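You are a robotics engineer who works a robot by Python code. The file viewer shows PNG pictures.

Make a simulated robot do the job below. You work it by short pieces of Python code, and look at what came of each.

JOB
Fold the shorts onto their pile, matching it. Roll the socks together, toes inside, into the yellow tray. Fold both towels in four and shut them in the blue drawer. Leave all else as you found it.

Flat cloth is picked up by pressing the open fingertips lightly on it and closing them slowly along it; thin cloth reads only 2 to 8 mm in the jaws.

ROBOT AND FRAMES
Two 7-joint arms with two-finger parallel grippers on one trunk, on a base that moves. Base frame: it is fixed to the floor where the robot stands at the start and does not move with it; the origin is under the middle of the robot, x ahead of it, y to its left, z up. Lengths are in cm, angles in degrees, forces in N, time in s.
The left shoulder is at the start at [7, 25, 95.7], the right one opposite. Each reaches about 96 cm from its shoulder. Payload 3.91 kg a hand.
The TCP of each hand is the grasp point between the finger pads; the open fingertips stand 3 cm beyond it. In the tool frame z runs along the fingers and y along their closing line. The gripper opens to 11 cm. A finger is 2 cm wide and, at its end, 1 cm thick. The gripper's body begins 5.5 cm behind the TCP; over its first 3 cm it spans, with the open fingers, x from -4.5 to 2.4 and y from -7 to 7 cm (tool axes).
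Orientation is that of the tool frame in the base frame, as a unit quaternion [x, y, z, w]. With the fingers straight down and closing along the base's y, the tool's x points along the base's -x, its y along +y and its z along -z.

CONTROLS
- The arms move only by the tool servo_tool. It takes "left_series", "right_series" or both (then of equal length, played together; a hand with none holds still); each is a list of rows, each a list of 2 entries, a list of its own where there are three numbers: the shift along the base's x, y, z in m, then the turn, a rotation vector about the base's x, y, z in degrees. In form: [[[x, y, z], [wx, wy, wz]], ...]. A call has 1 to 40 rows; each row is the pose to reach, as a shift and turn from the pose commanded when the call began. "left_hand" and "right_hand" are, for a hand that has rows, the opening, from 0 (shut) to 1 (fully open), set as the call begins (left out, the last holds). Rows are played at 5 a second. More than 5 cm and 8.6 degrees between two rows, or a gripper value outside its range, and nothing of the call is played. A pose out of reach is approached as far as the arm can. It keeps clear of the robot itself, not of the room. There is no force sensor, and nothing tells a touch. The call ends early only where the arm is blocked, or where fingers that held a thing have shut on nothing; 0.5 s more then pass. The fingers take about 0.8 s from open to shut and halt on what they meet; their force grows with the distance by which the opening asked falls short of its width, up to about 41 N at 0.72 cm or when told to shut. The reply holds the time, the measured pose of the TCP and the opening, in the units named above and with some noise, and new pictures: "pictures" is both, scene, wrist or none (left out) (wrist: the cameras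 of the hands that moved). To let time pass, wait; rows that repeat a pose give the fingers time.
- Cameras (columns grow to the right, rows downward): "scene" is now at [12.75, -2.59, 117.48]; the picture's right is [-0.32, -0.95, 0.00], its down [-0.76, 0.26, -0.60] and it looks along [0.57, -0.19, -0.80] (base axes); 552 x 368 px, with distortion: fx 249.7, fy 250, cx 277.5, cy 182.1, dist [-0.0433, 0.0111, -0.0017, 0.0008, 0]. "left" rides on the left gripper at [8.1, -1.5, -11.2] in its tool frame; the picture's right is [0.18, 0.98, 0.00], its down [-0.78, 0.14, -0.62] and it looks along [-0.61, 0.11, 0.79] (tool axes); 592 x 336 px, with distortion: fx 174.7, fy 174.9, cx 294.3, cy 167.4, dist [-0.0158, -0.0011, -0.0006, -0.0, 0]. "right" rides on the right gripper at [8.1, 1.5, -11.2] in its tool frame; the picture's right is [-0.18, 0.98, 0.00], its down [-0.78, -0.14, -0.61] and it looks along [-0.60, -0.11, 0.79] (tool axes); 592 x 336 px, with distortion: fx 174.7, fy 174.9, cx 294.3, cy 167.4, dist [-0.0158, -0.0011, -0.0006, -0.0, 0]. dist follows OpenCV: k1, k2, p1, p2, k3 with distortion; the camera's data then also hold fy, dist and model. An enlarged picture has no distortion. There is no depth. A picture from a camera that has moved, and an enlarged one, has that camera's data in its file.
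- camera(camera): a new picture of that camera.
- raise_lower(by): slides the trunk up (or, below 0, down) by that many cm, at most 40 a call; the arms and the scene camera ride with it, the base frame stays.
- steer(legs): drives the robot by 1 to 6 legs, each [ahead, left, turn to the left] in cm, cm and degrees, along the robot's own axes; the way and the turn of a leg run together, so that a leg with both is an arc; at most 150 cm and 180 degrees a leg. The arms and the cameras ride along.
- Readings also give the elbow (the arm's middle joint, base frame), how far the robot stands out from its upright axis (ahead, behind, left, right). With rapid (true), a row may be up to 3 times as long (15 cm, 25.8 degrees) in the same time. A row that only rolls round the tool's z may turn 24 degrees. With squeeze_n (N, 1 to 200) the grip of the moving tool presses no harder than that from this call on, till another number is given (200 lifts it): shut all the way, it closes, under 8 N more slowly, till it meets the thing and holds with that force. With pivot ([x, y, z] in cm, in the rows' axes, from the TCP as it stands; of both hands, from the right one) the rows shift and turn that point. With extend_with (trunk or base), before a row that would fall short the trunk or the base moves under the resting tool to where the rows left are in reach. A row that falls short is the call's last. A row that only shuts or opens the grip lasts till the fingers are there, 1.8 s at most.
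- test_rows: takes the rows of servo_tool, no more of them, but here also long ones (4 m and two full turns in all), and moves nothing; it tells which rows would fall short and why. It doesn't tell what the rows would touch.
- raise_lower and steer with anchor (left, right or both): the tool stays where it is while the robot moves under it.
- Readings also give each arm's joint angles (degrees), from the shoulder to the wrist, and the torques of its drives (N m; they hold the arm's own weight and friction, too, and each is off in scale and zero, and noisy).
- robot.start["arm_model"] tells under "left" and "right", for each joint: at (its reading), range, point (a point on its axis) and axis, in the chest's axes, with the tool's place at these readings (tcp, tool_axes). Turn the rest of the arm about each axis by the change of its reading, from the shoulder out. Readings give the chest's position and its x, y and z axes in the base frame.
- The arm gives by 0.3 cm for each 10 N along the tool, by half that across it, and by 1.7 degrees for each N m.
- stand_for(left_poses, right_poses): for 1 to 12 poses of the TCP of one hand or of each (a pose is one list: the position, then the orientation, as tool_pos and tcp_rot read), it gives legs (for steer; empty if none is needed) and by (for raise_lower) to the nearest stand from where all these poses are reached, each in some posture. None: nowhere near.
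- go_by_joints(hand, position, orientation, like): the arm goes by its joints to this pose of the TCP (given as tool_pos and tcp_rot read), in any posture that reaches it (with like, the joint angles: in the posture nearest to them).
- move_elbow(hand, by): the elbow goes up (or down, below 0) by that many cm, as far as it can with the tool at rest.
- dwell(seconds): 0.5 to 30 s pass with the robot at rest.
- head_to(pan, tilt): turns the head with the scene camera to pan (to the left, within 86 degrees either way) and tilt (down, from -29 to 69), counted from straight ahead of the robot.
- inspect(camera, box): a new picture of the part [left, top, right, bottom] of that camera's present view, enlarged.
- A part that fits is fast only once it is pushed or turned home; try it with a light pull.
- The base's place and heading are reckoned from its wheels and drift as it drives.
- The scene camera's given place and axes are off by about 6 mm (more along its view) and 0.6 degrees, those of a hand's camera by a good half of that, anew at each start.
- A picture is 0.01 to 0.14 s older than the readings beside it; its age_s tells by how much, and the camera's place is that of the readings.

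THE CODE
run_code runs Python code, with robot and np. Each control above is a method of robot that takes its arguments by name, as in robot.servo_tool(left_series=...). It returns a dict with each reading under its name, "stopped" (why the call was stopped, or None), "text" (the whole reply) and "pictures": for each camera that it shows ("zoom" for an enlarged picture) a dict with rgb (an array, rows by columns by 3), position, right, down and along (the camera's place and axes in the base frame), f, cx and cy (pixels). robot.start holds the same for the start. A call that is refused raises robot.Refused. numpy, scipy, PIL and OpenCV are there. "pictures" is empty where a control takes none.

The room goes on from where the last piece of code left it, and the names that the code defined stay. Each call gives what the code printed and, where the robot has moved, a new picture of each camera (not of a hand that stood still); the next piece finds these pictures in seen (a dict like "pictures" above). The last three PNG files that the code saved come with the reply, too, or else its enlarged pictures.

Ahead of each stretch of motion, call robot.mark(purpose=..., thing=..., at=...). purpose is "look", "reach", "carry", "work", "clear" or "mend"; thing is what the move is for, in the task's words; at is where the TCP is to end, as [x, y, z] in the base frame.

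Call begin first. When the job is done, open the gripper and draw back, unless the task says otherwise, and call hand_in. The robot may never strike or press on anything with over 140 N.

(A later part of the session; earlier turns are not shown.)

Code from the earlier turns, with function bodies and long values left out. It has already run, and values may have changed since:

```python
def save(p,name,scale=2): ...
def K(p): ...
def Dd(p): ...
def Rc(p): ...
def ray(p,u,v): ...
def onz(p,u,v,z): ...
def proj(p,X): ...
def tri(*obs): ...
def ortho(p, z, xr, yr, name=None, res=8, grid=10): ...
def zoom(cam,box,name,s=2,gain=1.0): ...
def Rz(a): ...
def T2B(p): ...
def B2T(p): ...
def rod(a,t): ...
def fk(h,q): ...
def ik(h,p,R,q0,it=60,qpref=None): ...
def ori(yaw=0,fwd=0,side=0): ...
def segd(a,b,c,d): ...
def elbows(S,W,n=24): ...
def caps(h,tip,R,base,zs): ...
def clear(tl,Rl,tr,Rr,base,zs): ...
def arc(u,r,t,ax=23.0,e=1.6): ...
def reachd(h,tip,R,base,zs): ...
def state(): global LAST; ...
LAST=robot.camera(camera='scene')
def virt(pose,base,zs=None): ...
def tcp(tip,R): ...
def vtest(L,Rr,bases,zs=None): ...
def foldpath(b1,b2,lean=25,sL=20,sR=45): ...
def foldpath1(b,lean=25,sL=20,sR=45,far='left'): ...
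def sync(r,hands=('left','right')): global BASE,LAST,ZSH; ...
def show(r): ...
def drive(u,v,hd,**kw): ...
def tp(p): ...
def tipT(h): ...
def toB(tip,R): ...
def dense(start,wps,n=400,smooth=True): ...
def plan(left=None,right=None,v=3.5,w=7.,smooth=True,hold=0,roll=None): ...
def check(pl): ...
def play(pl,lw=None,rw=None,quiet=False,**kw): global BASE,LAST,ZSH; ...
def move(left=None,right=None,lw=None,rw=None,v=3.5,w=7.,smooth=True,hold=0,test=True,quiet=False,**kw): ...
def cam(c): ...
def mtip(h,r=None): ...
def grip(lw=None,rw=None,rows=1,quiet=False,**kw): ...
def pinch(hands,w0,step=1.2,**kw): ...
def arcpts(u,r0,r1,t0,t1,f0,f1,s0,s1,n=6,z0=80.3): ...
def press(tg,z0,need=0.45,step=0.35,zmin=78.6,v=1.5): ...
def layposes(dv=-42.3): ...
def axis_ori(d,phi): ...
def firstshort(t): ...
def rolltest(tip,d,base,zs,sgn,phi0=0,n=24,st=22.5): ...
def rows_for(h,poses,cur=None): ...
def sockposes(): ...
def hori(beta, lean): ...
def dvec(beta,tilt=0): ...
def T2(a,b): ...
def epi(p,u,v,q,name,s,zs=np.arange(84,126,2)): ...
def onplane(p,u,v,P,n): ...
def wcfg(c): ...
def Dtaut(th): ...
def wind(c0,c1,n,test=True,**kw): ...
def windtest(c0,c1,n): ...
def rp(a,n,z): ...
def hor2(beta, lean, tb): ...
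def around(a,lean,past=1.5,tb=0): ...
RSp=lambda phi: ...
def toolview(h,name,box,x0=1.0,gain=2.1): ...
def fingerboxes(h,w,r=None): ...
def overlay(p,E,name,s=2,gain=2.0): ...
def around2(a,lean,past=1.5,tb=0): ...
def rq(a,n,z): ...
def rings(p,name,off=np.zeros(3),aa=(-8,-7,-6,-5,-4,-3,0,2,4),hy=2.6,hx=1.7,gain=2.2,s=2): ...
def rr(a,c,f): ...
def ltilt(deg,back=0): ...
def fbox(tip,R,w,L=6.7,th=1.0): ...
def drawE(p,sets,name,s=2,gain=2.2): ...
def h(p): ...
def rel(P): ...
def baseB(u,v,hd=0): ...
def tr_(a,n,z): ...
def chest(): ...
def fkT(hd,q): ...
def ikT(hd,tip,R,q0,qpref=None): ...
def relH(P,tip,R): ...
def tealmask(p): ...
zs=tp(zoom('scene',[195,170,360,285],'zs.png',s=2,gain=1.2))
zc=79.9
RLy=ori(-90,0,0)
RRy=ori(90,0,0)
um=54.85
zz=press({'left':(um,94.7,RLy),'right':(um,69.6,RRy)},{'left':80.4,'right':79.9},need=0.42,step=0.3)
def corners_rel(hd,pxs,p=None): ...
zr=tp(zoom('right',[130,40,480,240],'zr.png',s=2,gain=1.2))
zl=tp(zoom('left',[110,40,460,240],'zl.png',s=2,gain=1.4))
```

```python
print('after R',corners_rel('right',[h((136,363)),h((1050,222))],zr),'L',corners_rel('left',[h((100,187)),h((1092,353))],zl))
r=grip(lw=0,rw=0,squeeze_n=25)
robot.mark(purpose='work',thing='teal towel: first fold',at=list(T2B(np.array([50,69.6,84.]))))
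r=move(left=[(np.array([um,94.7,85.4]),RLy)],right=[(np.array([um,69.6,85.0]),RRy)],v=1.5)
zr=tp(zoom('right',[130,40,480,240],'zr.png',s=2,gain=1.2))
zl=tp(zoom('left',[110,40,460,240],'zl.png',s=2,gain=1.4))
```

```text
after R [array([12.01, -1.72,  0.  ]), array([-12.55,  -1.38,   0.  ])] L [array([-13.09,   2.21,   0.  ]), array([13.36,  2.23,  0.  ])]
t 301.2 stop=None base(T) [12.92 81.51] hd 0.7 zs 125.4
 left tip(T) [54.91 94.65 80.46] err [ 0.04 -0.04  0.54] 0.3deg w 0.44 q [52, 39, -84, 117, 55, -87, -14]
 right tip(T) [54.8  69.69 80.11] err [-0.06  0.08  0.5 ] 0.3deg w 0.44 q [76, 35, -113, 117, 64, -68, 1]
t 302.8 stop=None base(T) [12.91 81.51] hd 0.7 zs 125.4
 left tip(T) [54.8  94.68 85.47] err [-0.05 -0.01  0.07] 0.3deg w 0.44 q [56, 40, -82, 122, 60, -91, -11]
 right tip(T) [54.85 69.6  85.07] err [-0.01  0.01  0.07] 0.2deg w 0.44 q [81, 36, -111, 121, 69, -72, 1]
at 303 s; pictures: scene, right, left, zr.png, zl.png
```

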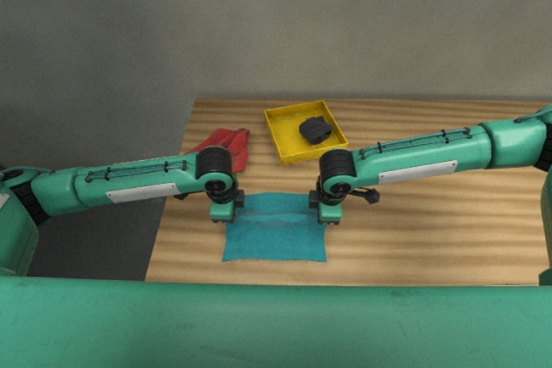

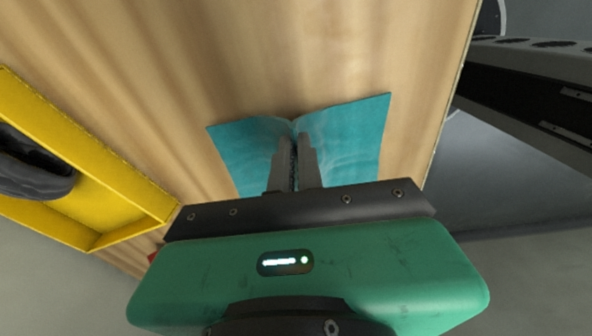

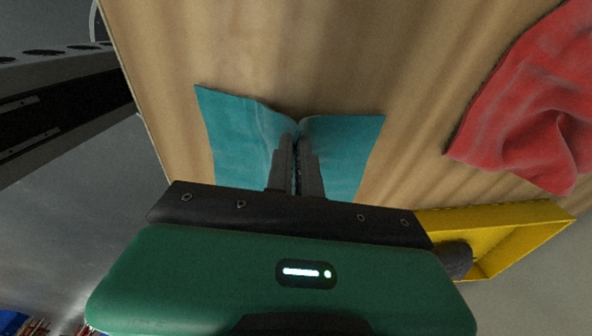

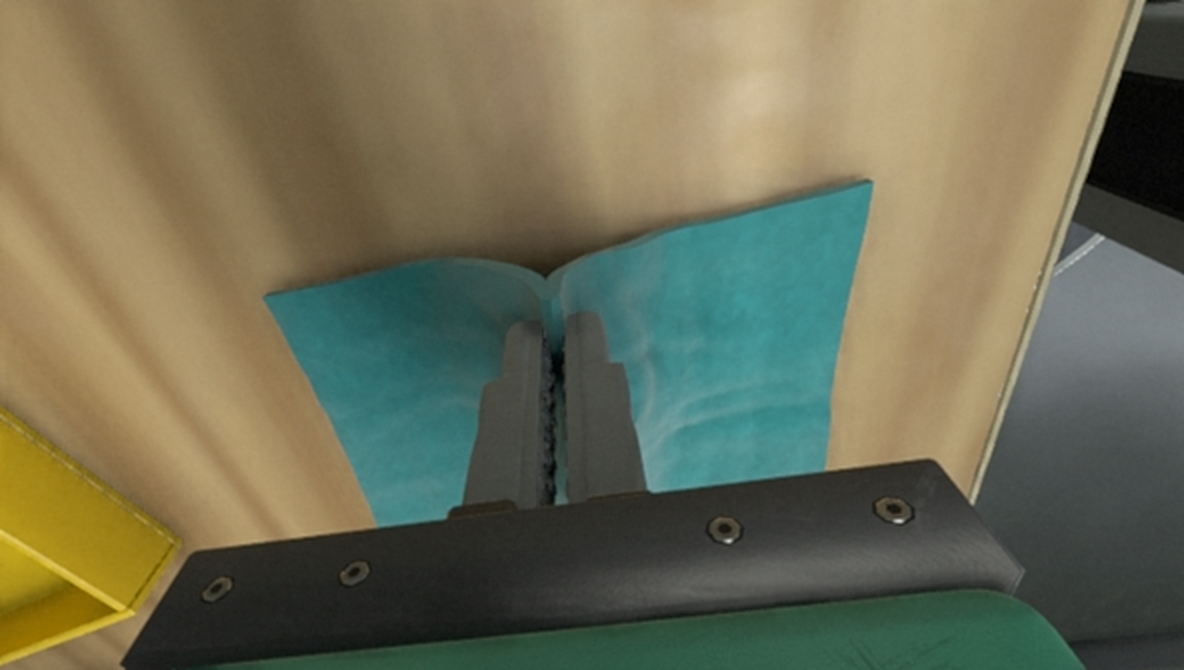

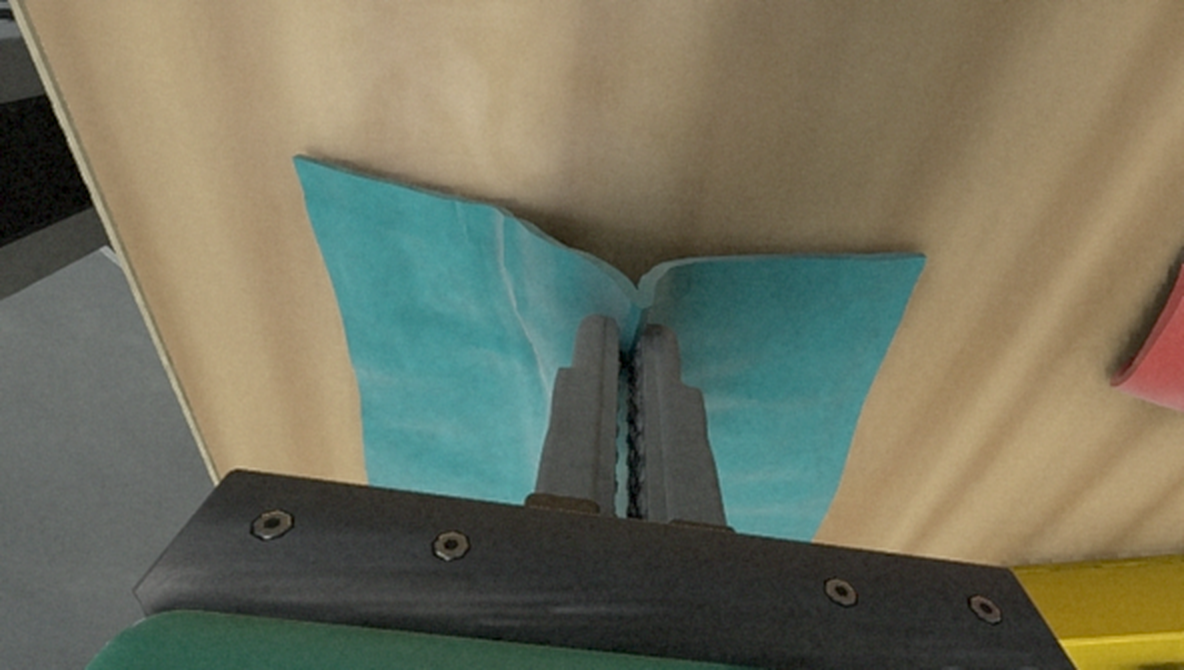

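```python
def both(u,z,lean,vl=94.7,vr=69.6,dz=0.4):
    return (np.array([u,vl,z+dz]),ori(-90,lean,0)),(np.array([u,vr,z]),ori(90,lean,0))
def two(seq,**k):
    P=[both(*s,**k) for s in seq]; return dict(left=[p[0] for p in P],right=[p[1] for p in P])
r=move(**two([(57,91,0),(63,95.5,0),(66,96,0)],vl=94.85,vr=69.45),v=2.2)
zr=tp(zoom('right',[130,40,480,240],'zr.png',s=2,gain=1.2))
zl=tp(zoom('left',[110,40,460,240],'zl.png',s=2,gain=1.4))
zs=tp(zoom('scene',[185,120,365,240],'zs.png',s=2,gain=1.2))
```

```text
t 305.1 stop=None base(T) [12.91 81.51] hd 0.7 zs 125.2
 left tip(T) [65.99 94.75 96.46] err [-0.01 -0.1   0.06] 0.1deg w 0.44 q [68, 35, -73, 109, 74, -99, -21]
 right tip(T) [66.   69.5  96.01] err [-0.01  0.04  0.01] 0.2deg w 0.44 q [91, 36, -102, 109, 87, -78, -16]
at 306 s; pictures: scene, right, left, zr.png, zl.png, zs.png
```

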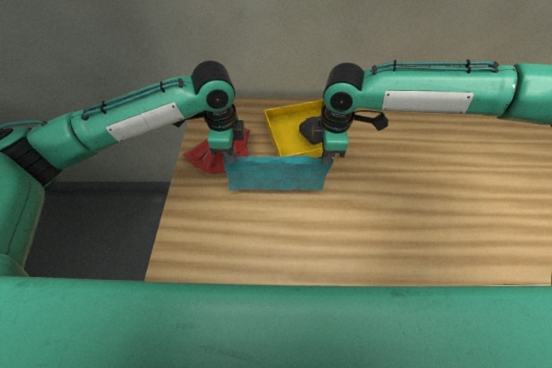

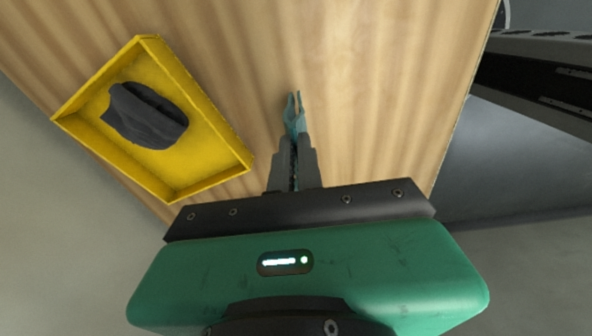

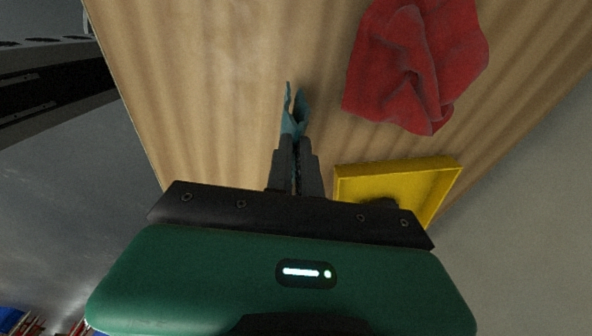

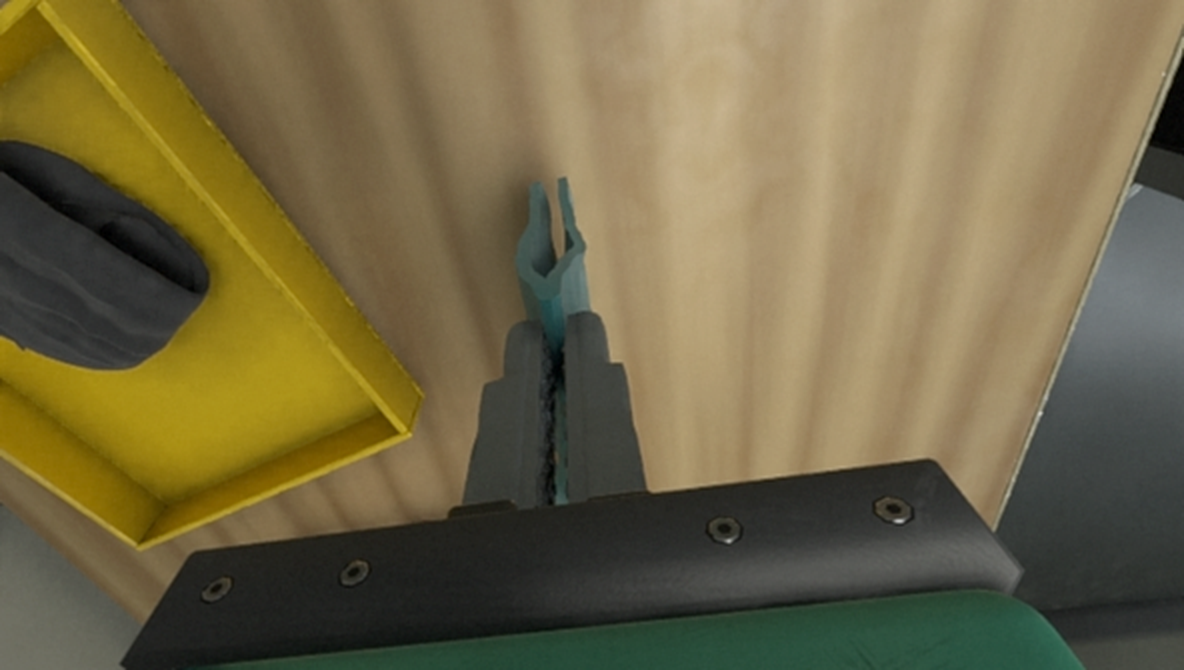

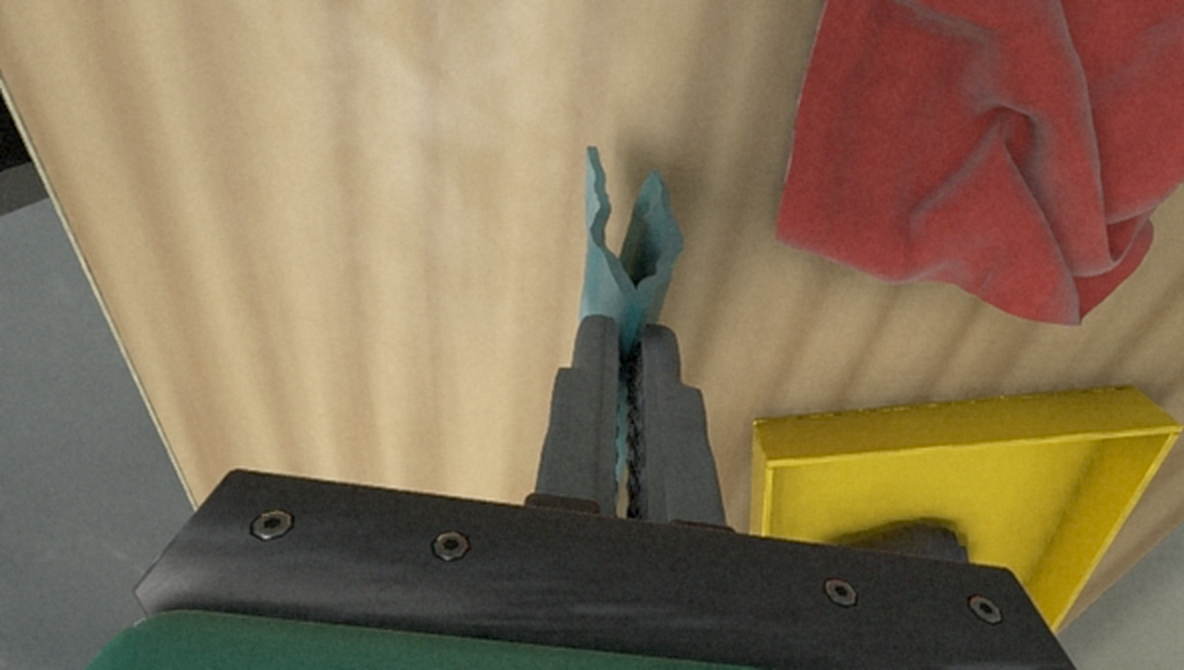

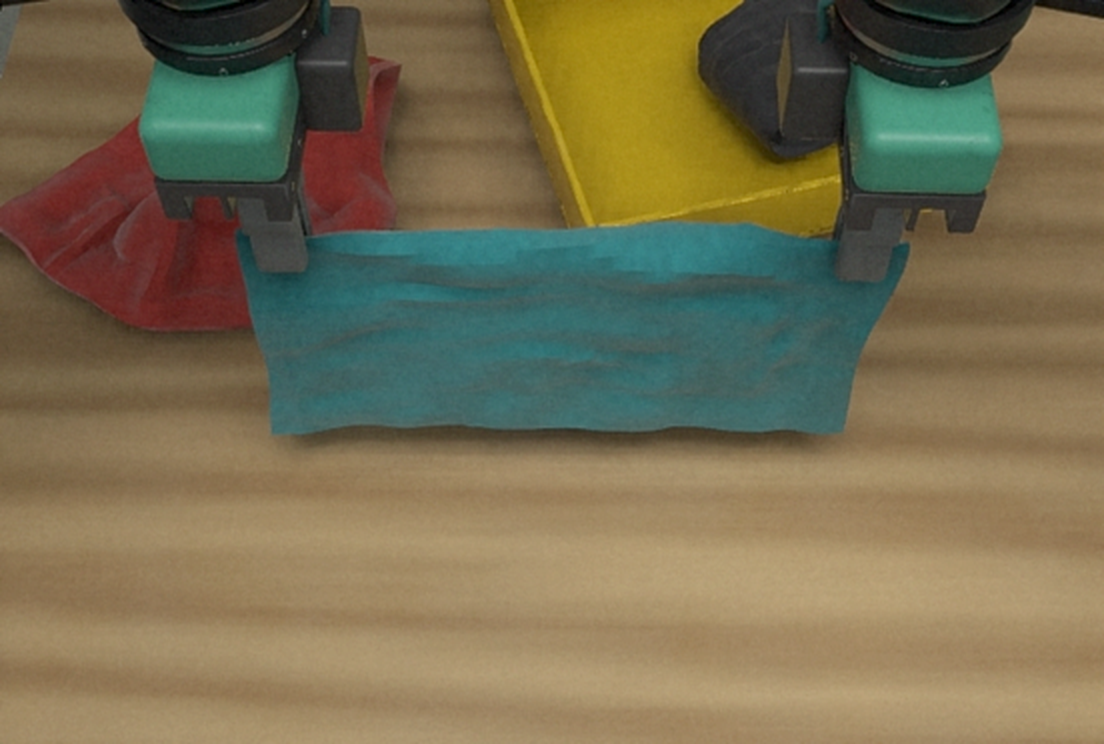

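```python
sq=[(66.5,94,4),(64,91.8,14),(59,87.8,30),(54.5,84.3,46),(51,82.3,55)]
pl=plan(**two(sq,vl=94.85,vr=69.45),v=2.0,w=6)
print(check(pl))
if 'every row' in str(check(pl)):
    r=play(pl)
    zr=tp(zoom('right',[130,40,480,240],'zr.png',s=2,gain=1.2))
    zl=tp(zoom('left',[110,40,460,240],'zl.png',s=2,gain=1.4))
    zs=tp(zoom('scene',[185,160,365,280],'zs.png',s=2,gain=1.2))
```

```text
every row is in reach
t 309.8 stop=None base(T) [12.91 81.51] hd 0.7 zs 125.3
 left tip(T) [51.02 94.85 82.68] err [ 0.02 -0.01 -0.02] 0.2deg w 0.40 q [39, 40, -106, 132, -26, -96, 10]
 right tip(T) [51.   69.54 82.26] err [ 0.01  0.08 -0.03] 0.4deg w 0.40 q [58, 30, -127, 131, -15, -105, 29]
at 310 s; pictures: scene, right, left, zr.png, zl.png, zs.png
```

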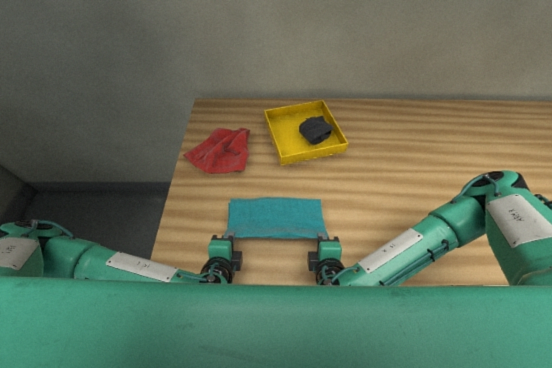

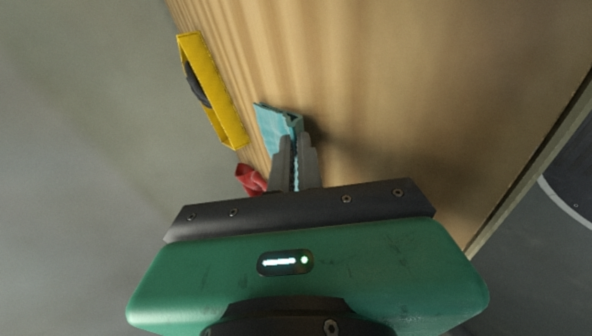

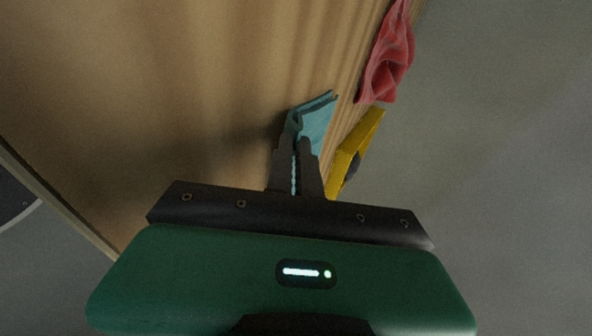

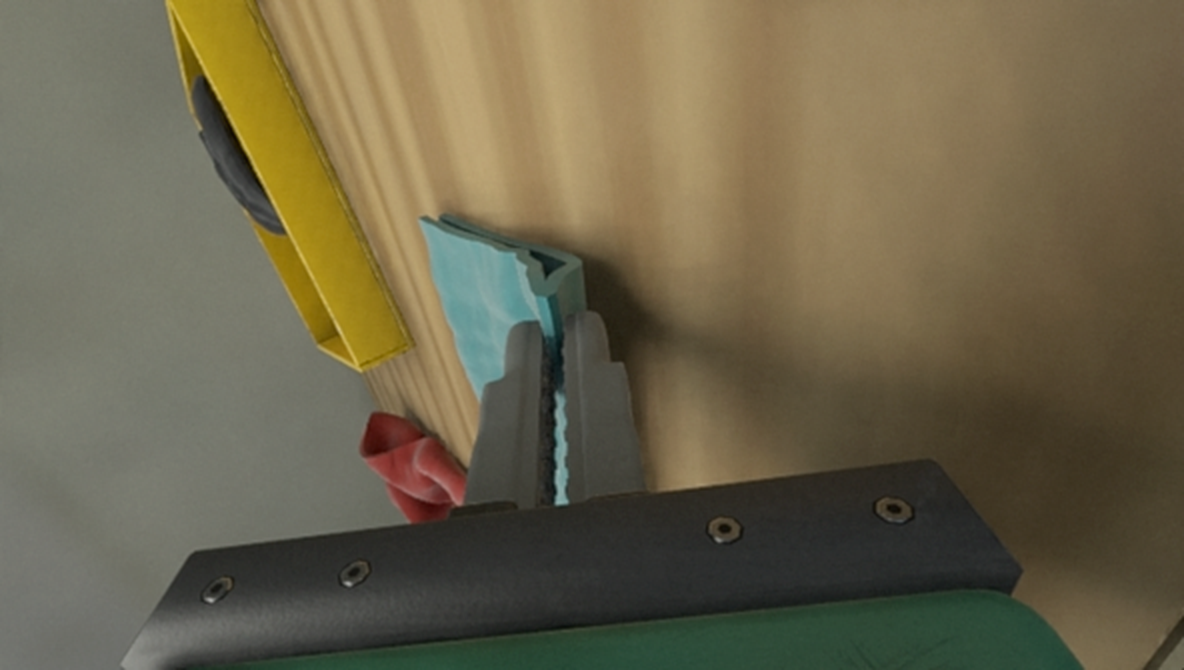

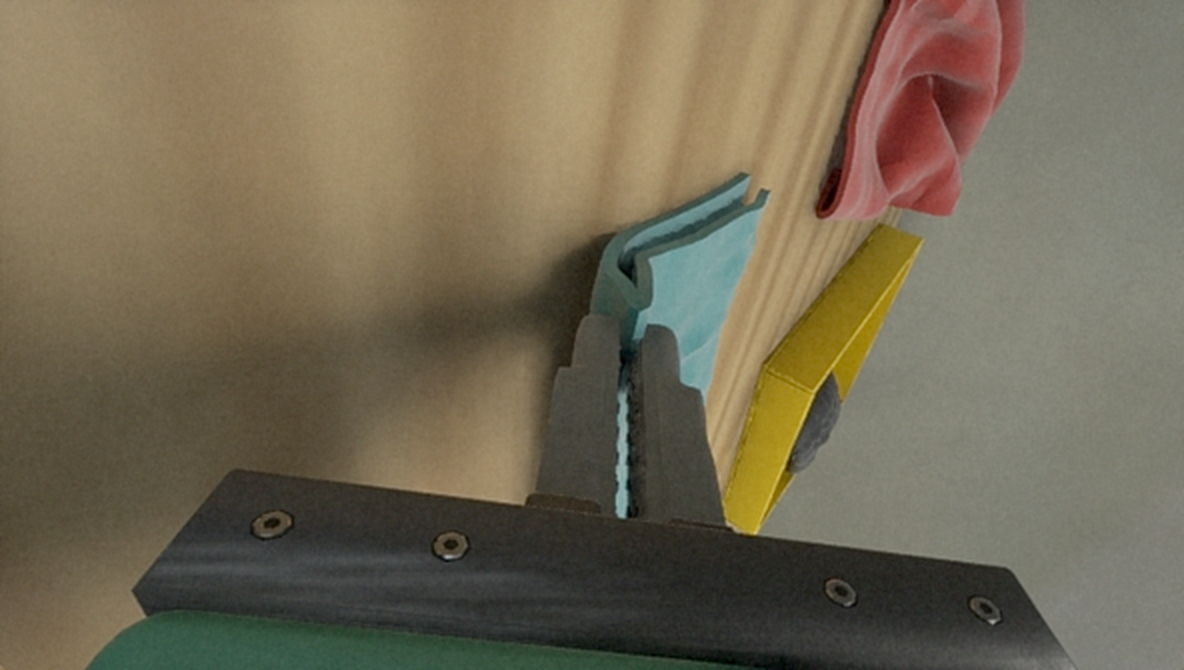

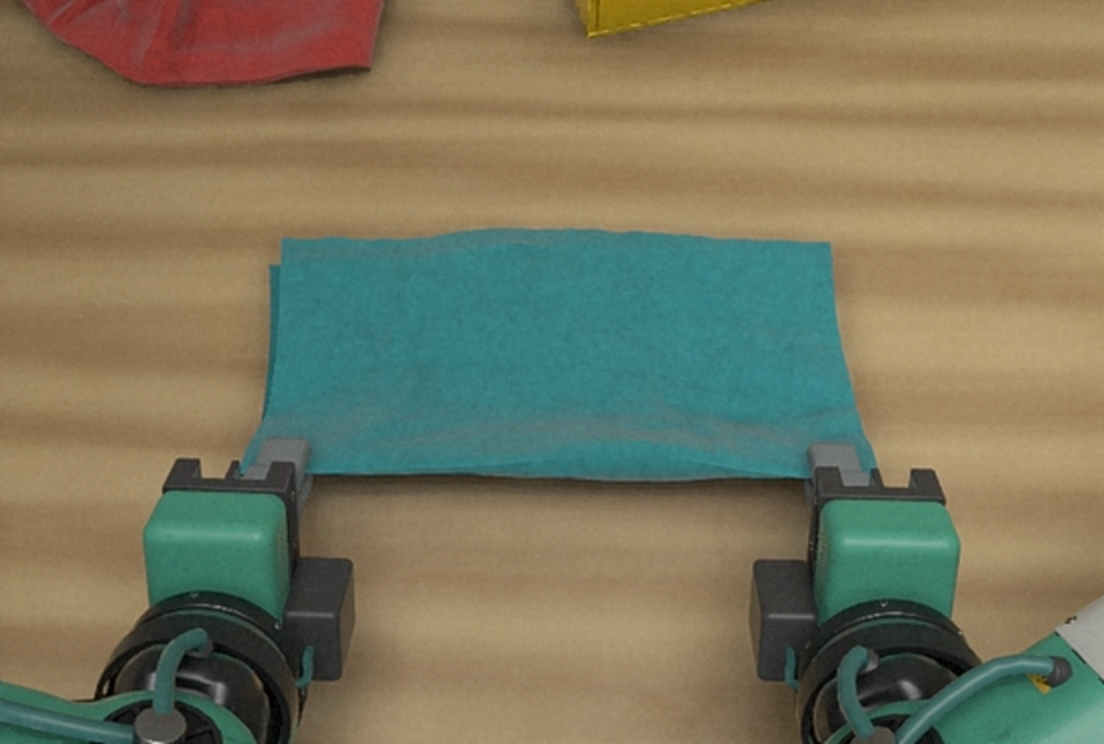

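```python
robot.mark(purpose='clear',thing='teal towel',at=list(T2B(np.array([47.5,69.5,84.]))))
r=move(**two([(51.0,82.5,55)],vl=94.85,vr=69.45),lw=2.4,rw=2.4,v=1,hold=1,squeeze_n=200)
r=move(**two([(49,82.9,55),(47.5,84.5,50)],vl=94.85,vr=69.45),v=1.5)
zs=tp(zoom('scene',[185,160,365,280],'zs.png',s=2,gain=1.2))
ortho(zs,80.1,(44,72),(62,102),'o.png',res=25,grid=5)
```

```text
t 310.5 stop=None base(T) [12.91 81.51] hd 0.7 zs 125.3
 left tip(T) [50.9  94.81 82.87] err [-0.09 -0.05 -0.02] 0.4deg w 2.40 q [40, 40, -106, 133, -26, -96, 10]
 right tip(T) [50.95 69.48 82.44] err [-0.06  0.01 -0.06] 0.2deg w 2.44 q [56, 31, -126, 132, -17, -105, 28]
t 311.6 stop=None base(T) [12.91 81.51] hd 0.7 zs 125.3
 left tip(T) [47.49 94.91 84.97] err [-0.02  0.05  0.06] 0.3deg w 2.40 q [38, 40, -106, 139, -23, -101, 8]
 right tip(T) [47.48 69.53 84.51] err [-0.03  0.09  0.  ] 0.3deg w 2.40 q [50, 34, -118, 138, -16, -108, 20]
at 312 s; pictures: scene, right, left, zs.png, o.png
```

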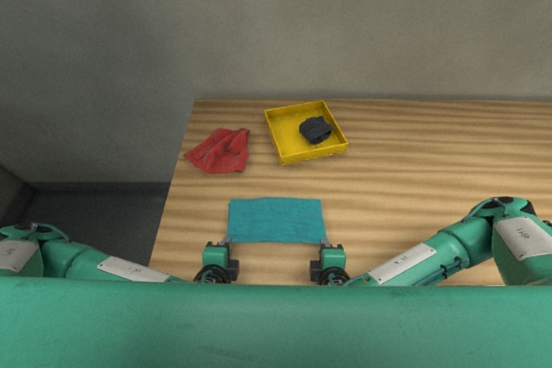

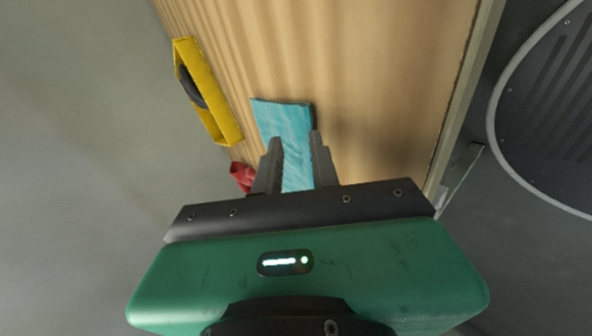

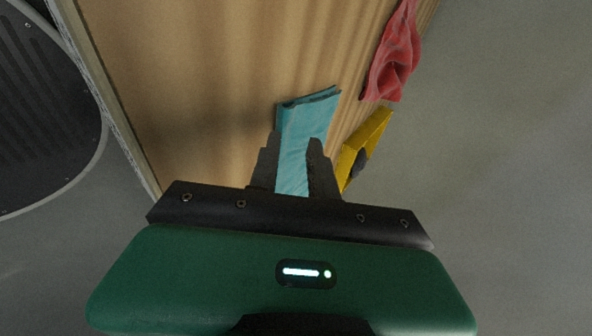

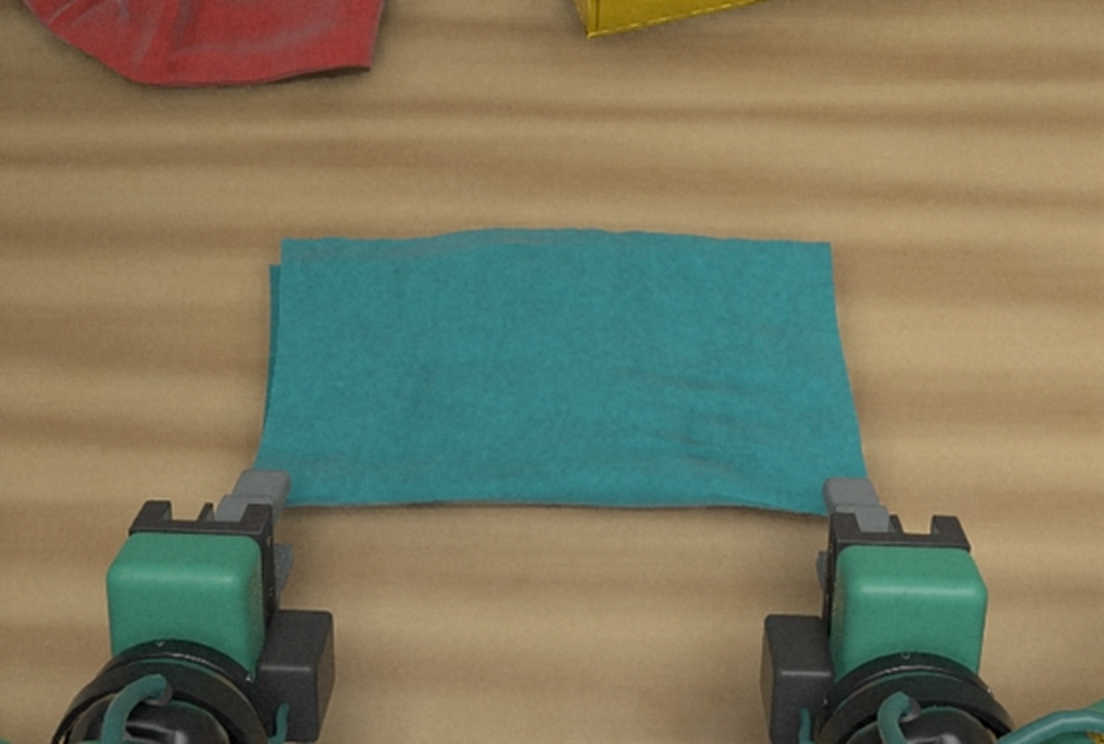

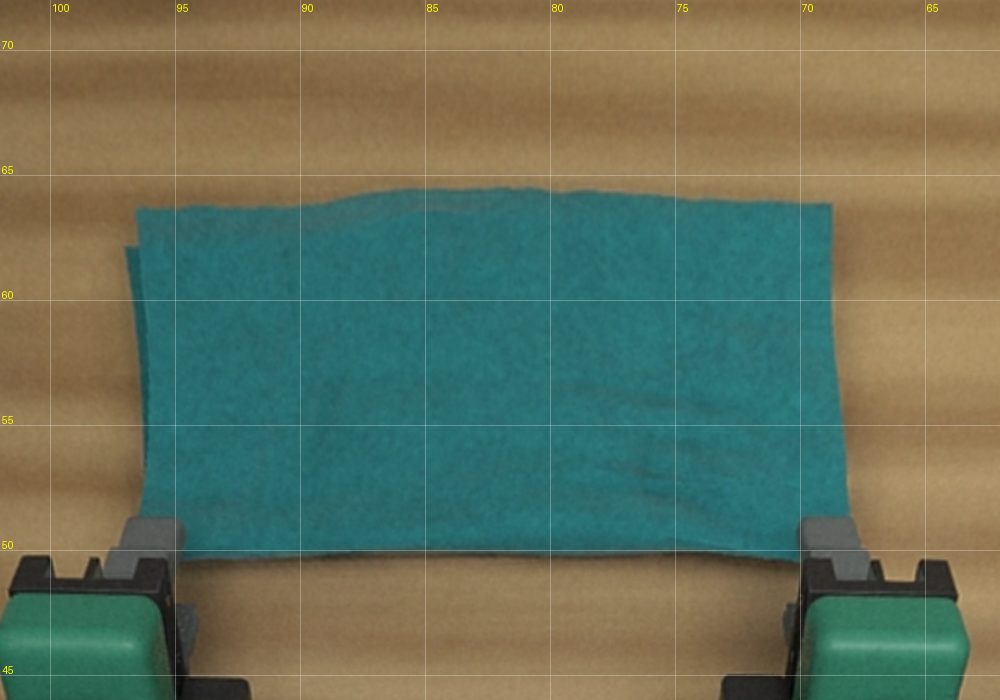

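```python
R0=ori(0,0,0)
robot.mark(purpose='reach',thing='teal towel, middle of the strip',at=list(T2B(np.array([56.5,82,83.5]))))
pl=plan(left=[(np.array([49.5,93,89.]),ori(-70,35,0)),(np.array([54.5,85,88.]),ori(-20,8,0)),(np.array([56.5,82,82.6]),R0)],
        right=[(np.array([49,66,88.]),ori(90,52,0)),(np.array([55,56,92.]),ori(90,58,0)),(np.array([58,52,94.]),ori(90,60,0))],v=3.5,w=8)
print(check(pl))
if 'every row' in str(check(pl)):
    r=play(pl,lw=6.0,rw=5.5)
    pl_=cam('left'); save(pl_,'l.png')
```

```text
right hand would fall short: row 6, 7, 8, 9, 10, 11, 12 (row 6: joint 4 at its end (1 is at the shoulder); short by 1.6 cm and 1.0 degrees; another posture of the arm reaches the last pose; with extend_with the robot looks for a place from which the rows are in reach)
at 312 s; pictures: scene
```

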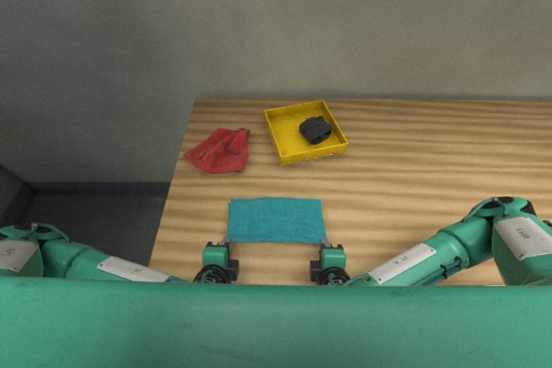

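```python
pl=plan(left=[(np.array([49.5,93,89.]),ori(-70,35,0)),(np.array([54.5,85,88.]),ori(-20,8,0)),(np.array([56.5,82,82.6]),R0)],
        right=[(np.array([52,66,87.5]),ori(90,52,0)),(np.array([59,61,90.]),ori(90,58,0)),(np.array([63,59,91.]),ori(90,62,0))],v=3.5,w=8)
print(check(pl))
if 'every row' in str(check(pl)):
    r=play(pl,lw=6.0,rw=5.5)
    pl_=cam('left'); save(pl_,'l.png')
```

```text
every row is in reach
t 315.5 stop=None base(T) [12.91 81.51] hd 0.7 zs 125.4
 left tip(T) [56.53 82.02 82.64] err [0.05 0.01 0.04] 0.3deg w 6.00 q [42, 17, -69, 107, 46, -104, 75]
 right tip(T) [62.97 59.08 91.  ] err [-0.03  0.09 -0.01] 0.3deg w 5.52 q [66, 55, -115, 134, -16, -82, 18]
at 316 s; pictures: scene, right, left, l.png
```

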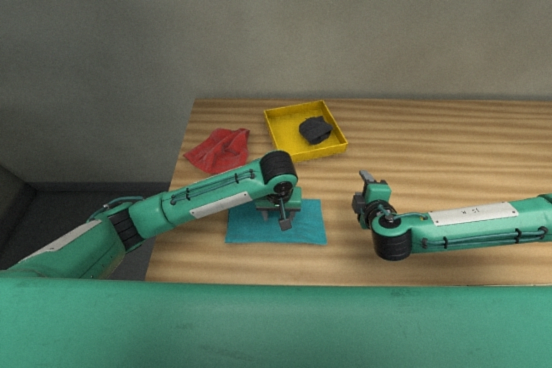

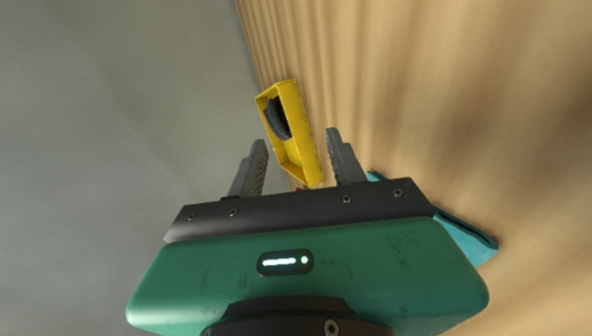

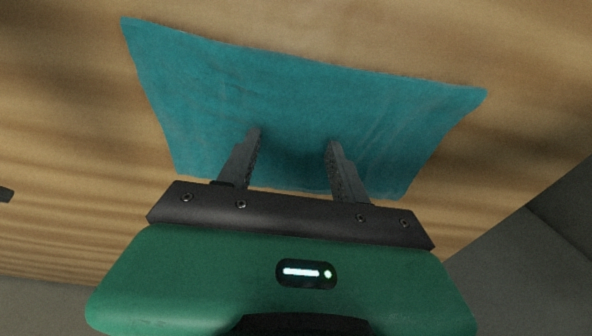

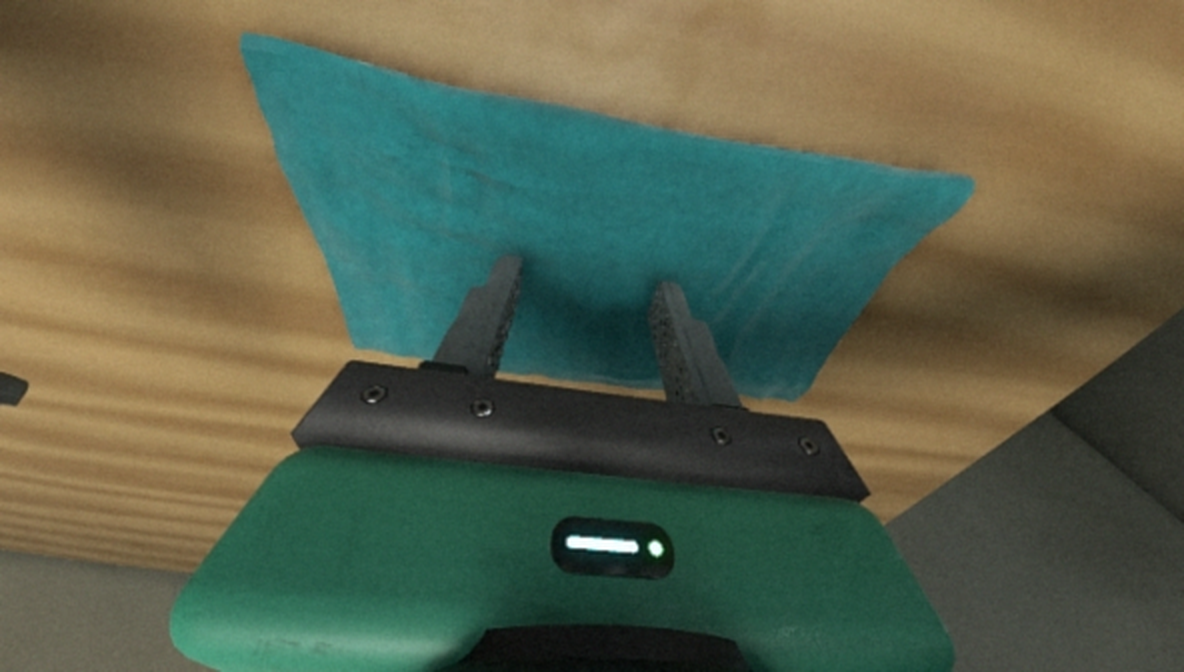

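```python
for nm,px in [('NR',(241,35)),('NL',(974,182)),('FR',(356,347)),('FL',(800,400)),('midR',(310,225)),('midL',(880,285))]:
    print(nm,onz(pl_,*h(px),80.6))
ortho(pl_,80.6,(44,72),(62,102),'o.png',res=25,grid=5)
```

```text
NR [49.65 68.02 80.6 ]
NL [49.31 98.4  80.6 ]
FR [64.32 68.99 80.6 ]
FL [63.95 98.31 80.6 ]
midR [56.71 68.5  80.6 ]
midL [54.82 97.67 80.6 ]
at 316 s; pictures: o.png
```

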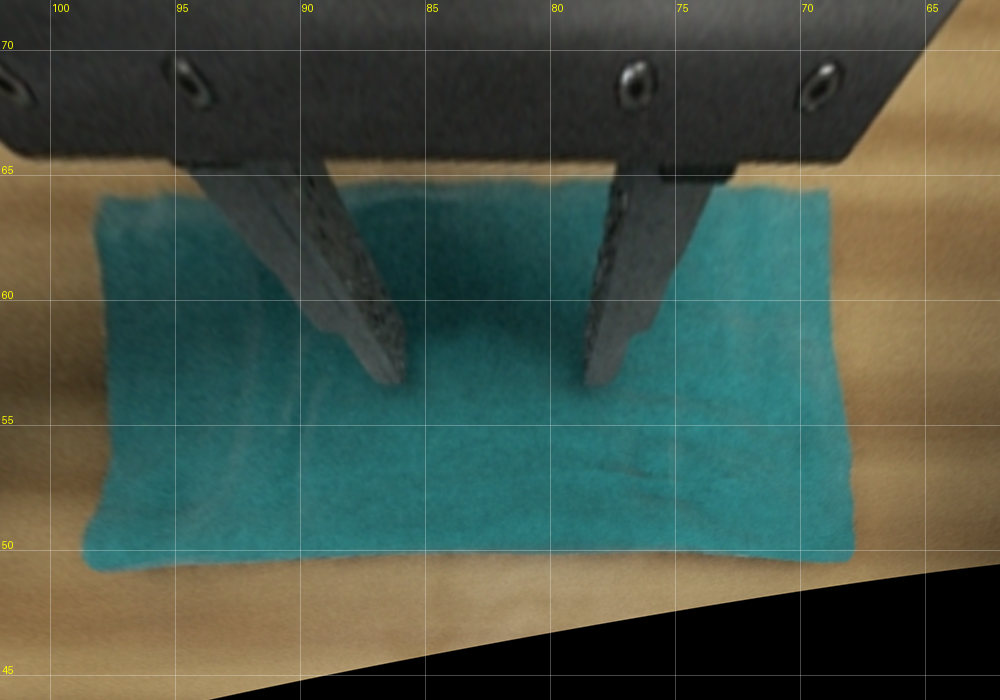

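```python
robot.mark(purpose='work',thing='teal towel: second fold',at=list(T2B(np.array([56.4,82.55,83.5]))))
zz=press({'left':(56.4,82.55,R0)},{'left':80.5},need=0.42,step=0.3)
r=grip(lw=0,squeeze_n=7.5)
print(LAST['left_gripper_width'])
pl_=cam('left'); save(pl_,'l.png')
zs=tp(zoom('scene',[185,160,365,280],'zs.png',s=2,gain=1.2))
```

```text
left cmd 80.50 at 80.72 lag 0.22 [14.56, -1.5, 5.01, 5.84]
left cmd 80.20 at 80.64 lag 0.44 [13.36, -1.81, 3.79, 3.74]
t 320.4 stop=None base(T) [12.91 81.51] hd 0.7 zs 125.4
 left tip(T) [56.51 82.51 80.64] err [ 0.1  -0.04  0.44] 0.3deg w 1.96 q [40, 18, -70, 106, 44, -102, 74]
 right tip(T) [62.95 59.06 91.01] err [-0.05  0.06  0.  ] 0.3deg w 5.52 q [66, 55, -115, 134, -16, -82, 18]
1.96
at 320 s; pictures: scene, left, l.png, zs.png
```

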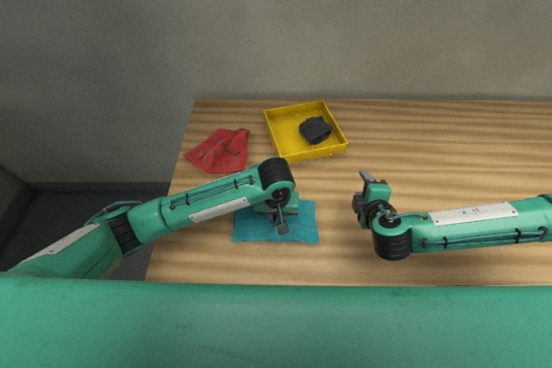

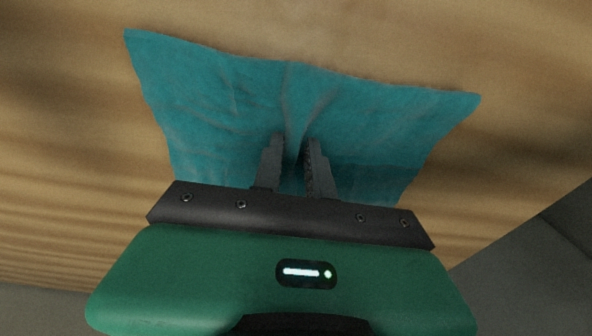

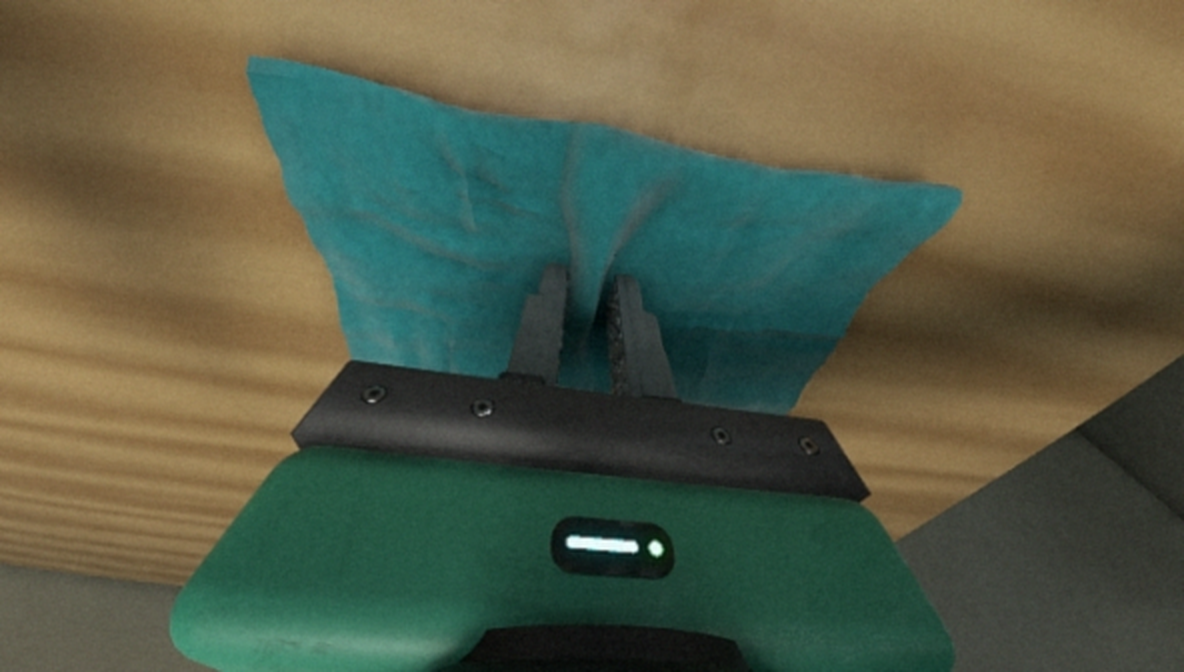

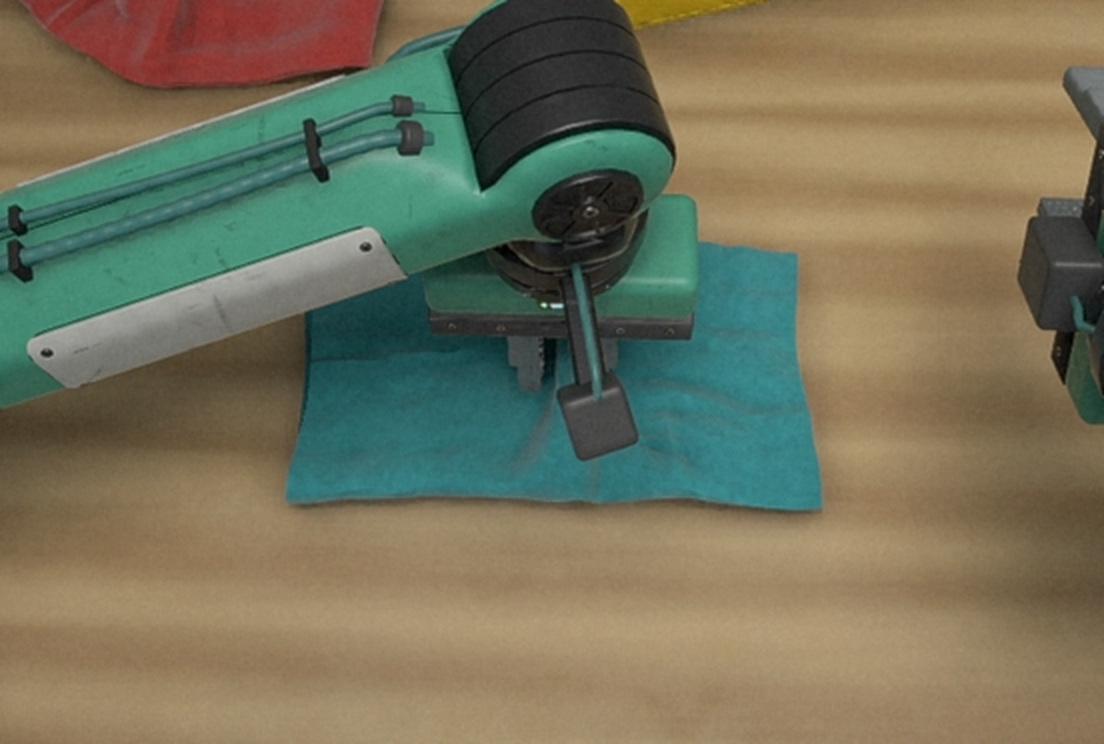

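```python
r=grip(lw=0,squeeze_n=28)
r=move(left=[(np.array([56.4,82.55,87.]),R0)],v=1.5)
zl=tp(zoom('left',[110,10,490,230],'zl.png',s=2,gain=1.4))
zs=tp(zoom('scene',[185,160,365,280],'zs.png',s=2,gain=1.2))
zr=tp(zoom('right',[340,140,540,280],'zr.png',s=2,gain=1.2))
```

```text
t 321.2 stop=None base(T) [12.91 81.51] hd 0.7 zs 125.4
 left tip(T) [56.5  82.54 80.67] err [ 0.11 -0.    0.47] 0.2deg w 1.12 q [40, 18, -69, 106, 45, -102, 74]
 right tip(T) [62.96 59.08 91.02] err [-0.05  0.08  0.01] 0.3deg w 5.52 q [66, 55, -115, 134, -16, -82, 18]
t 322.8 stop=None base(T) [12.91 81.51] hd 0.7 zs 125.4
 left tip(T) [56.46 82.61 87.04] err [0.06 0.07 0.04] 0.2deg w 0.88 q [53, 20, -76, 112, 57, -102, 83]
 right tip(T) [62.96 59.07 90.97] err [-0.04  0.08 -0.03] 0.2deg w 5.52 q [66, 55, -115, 134, -16, -82, 18]
at 323 s; pictures: scene, left, zl.png, zs.png, zr.png
```

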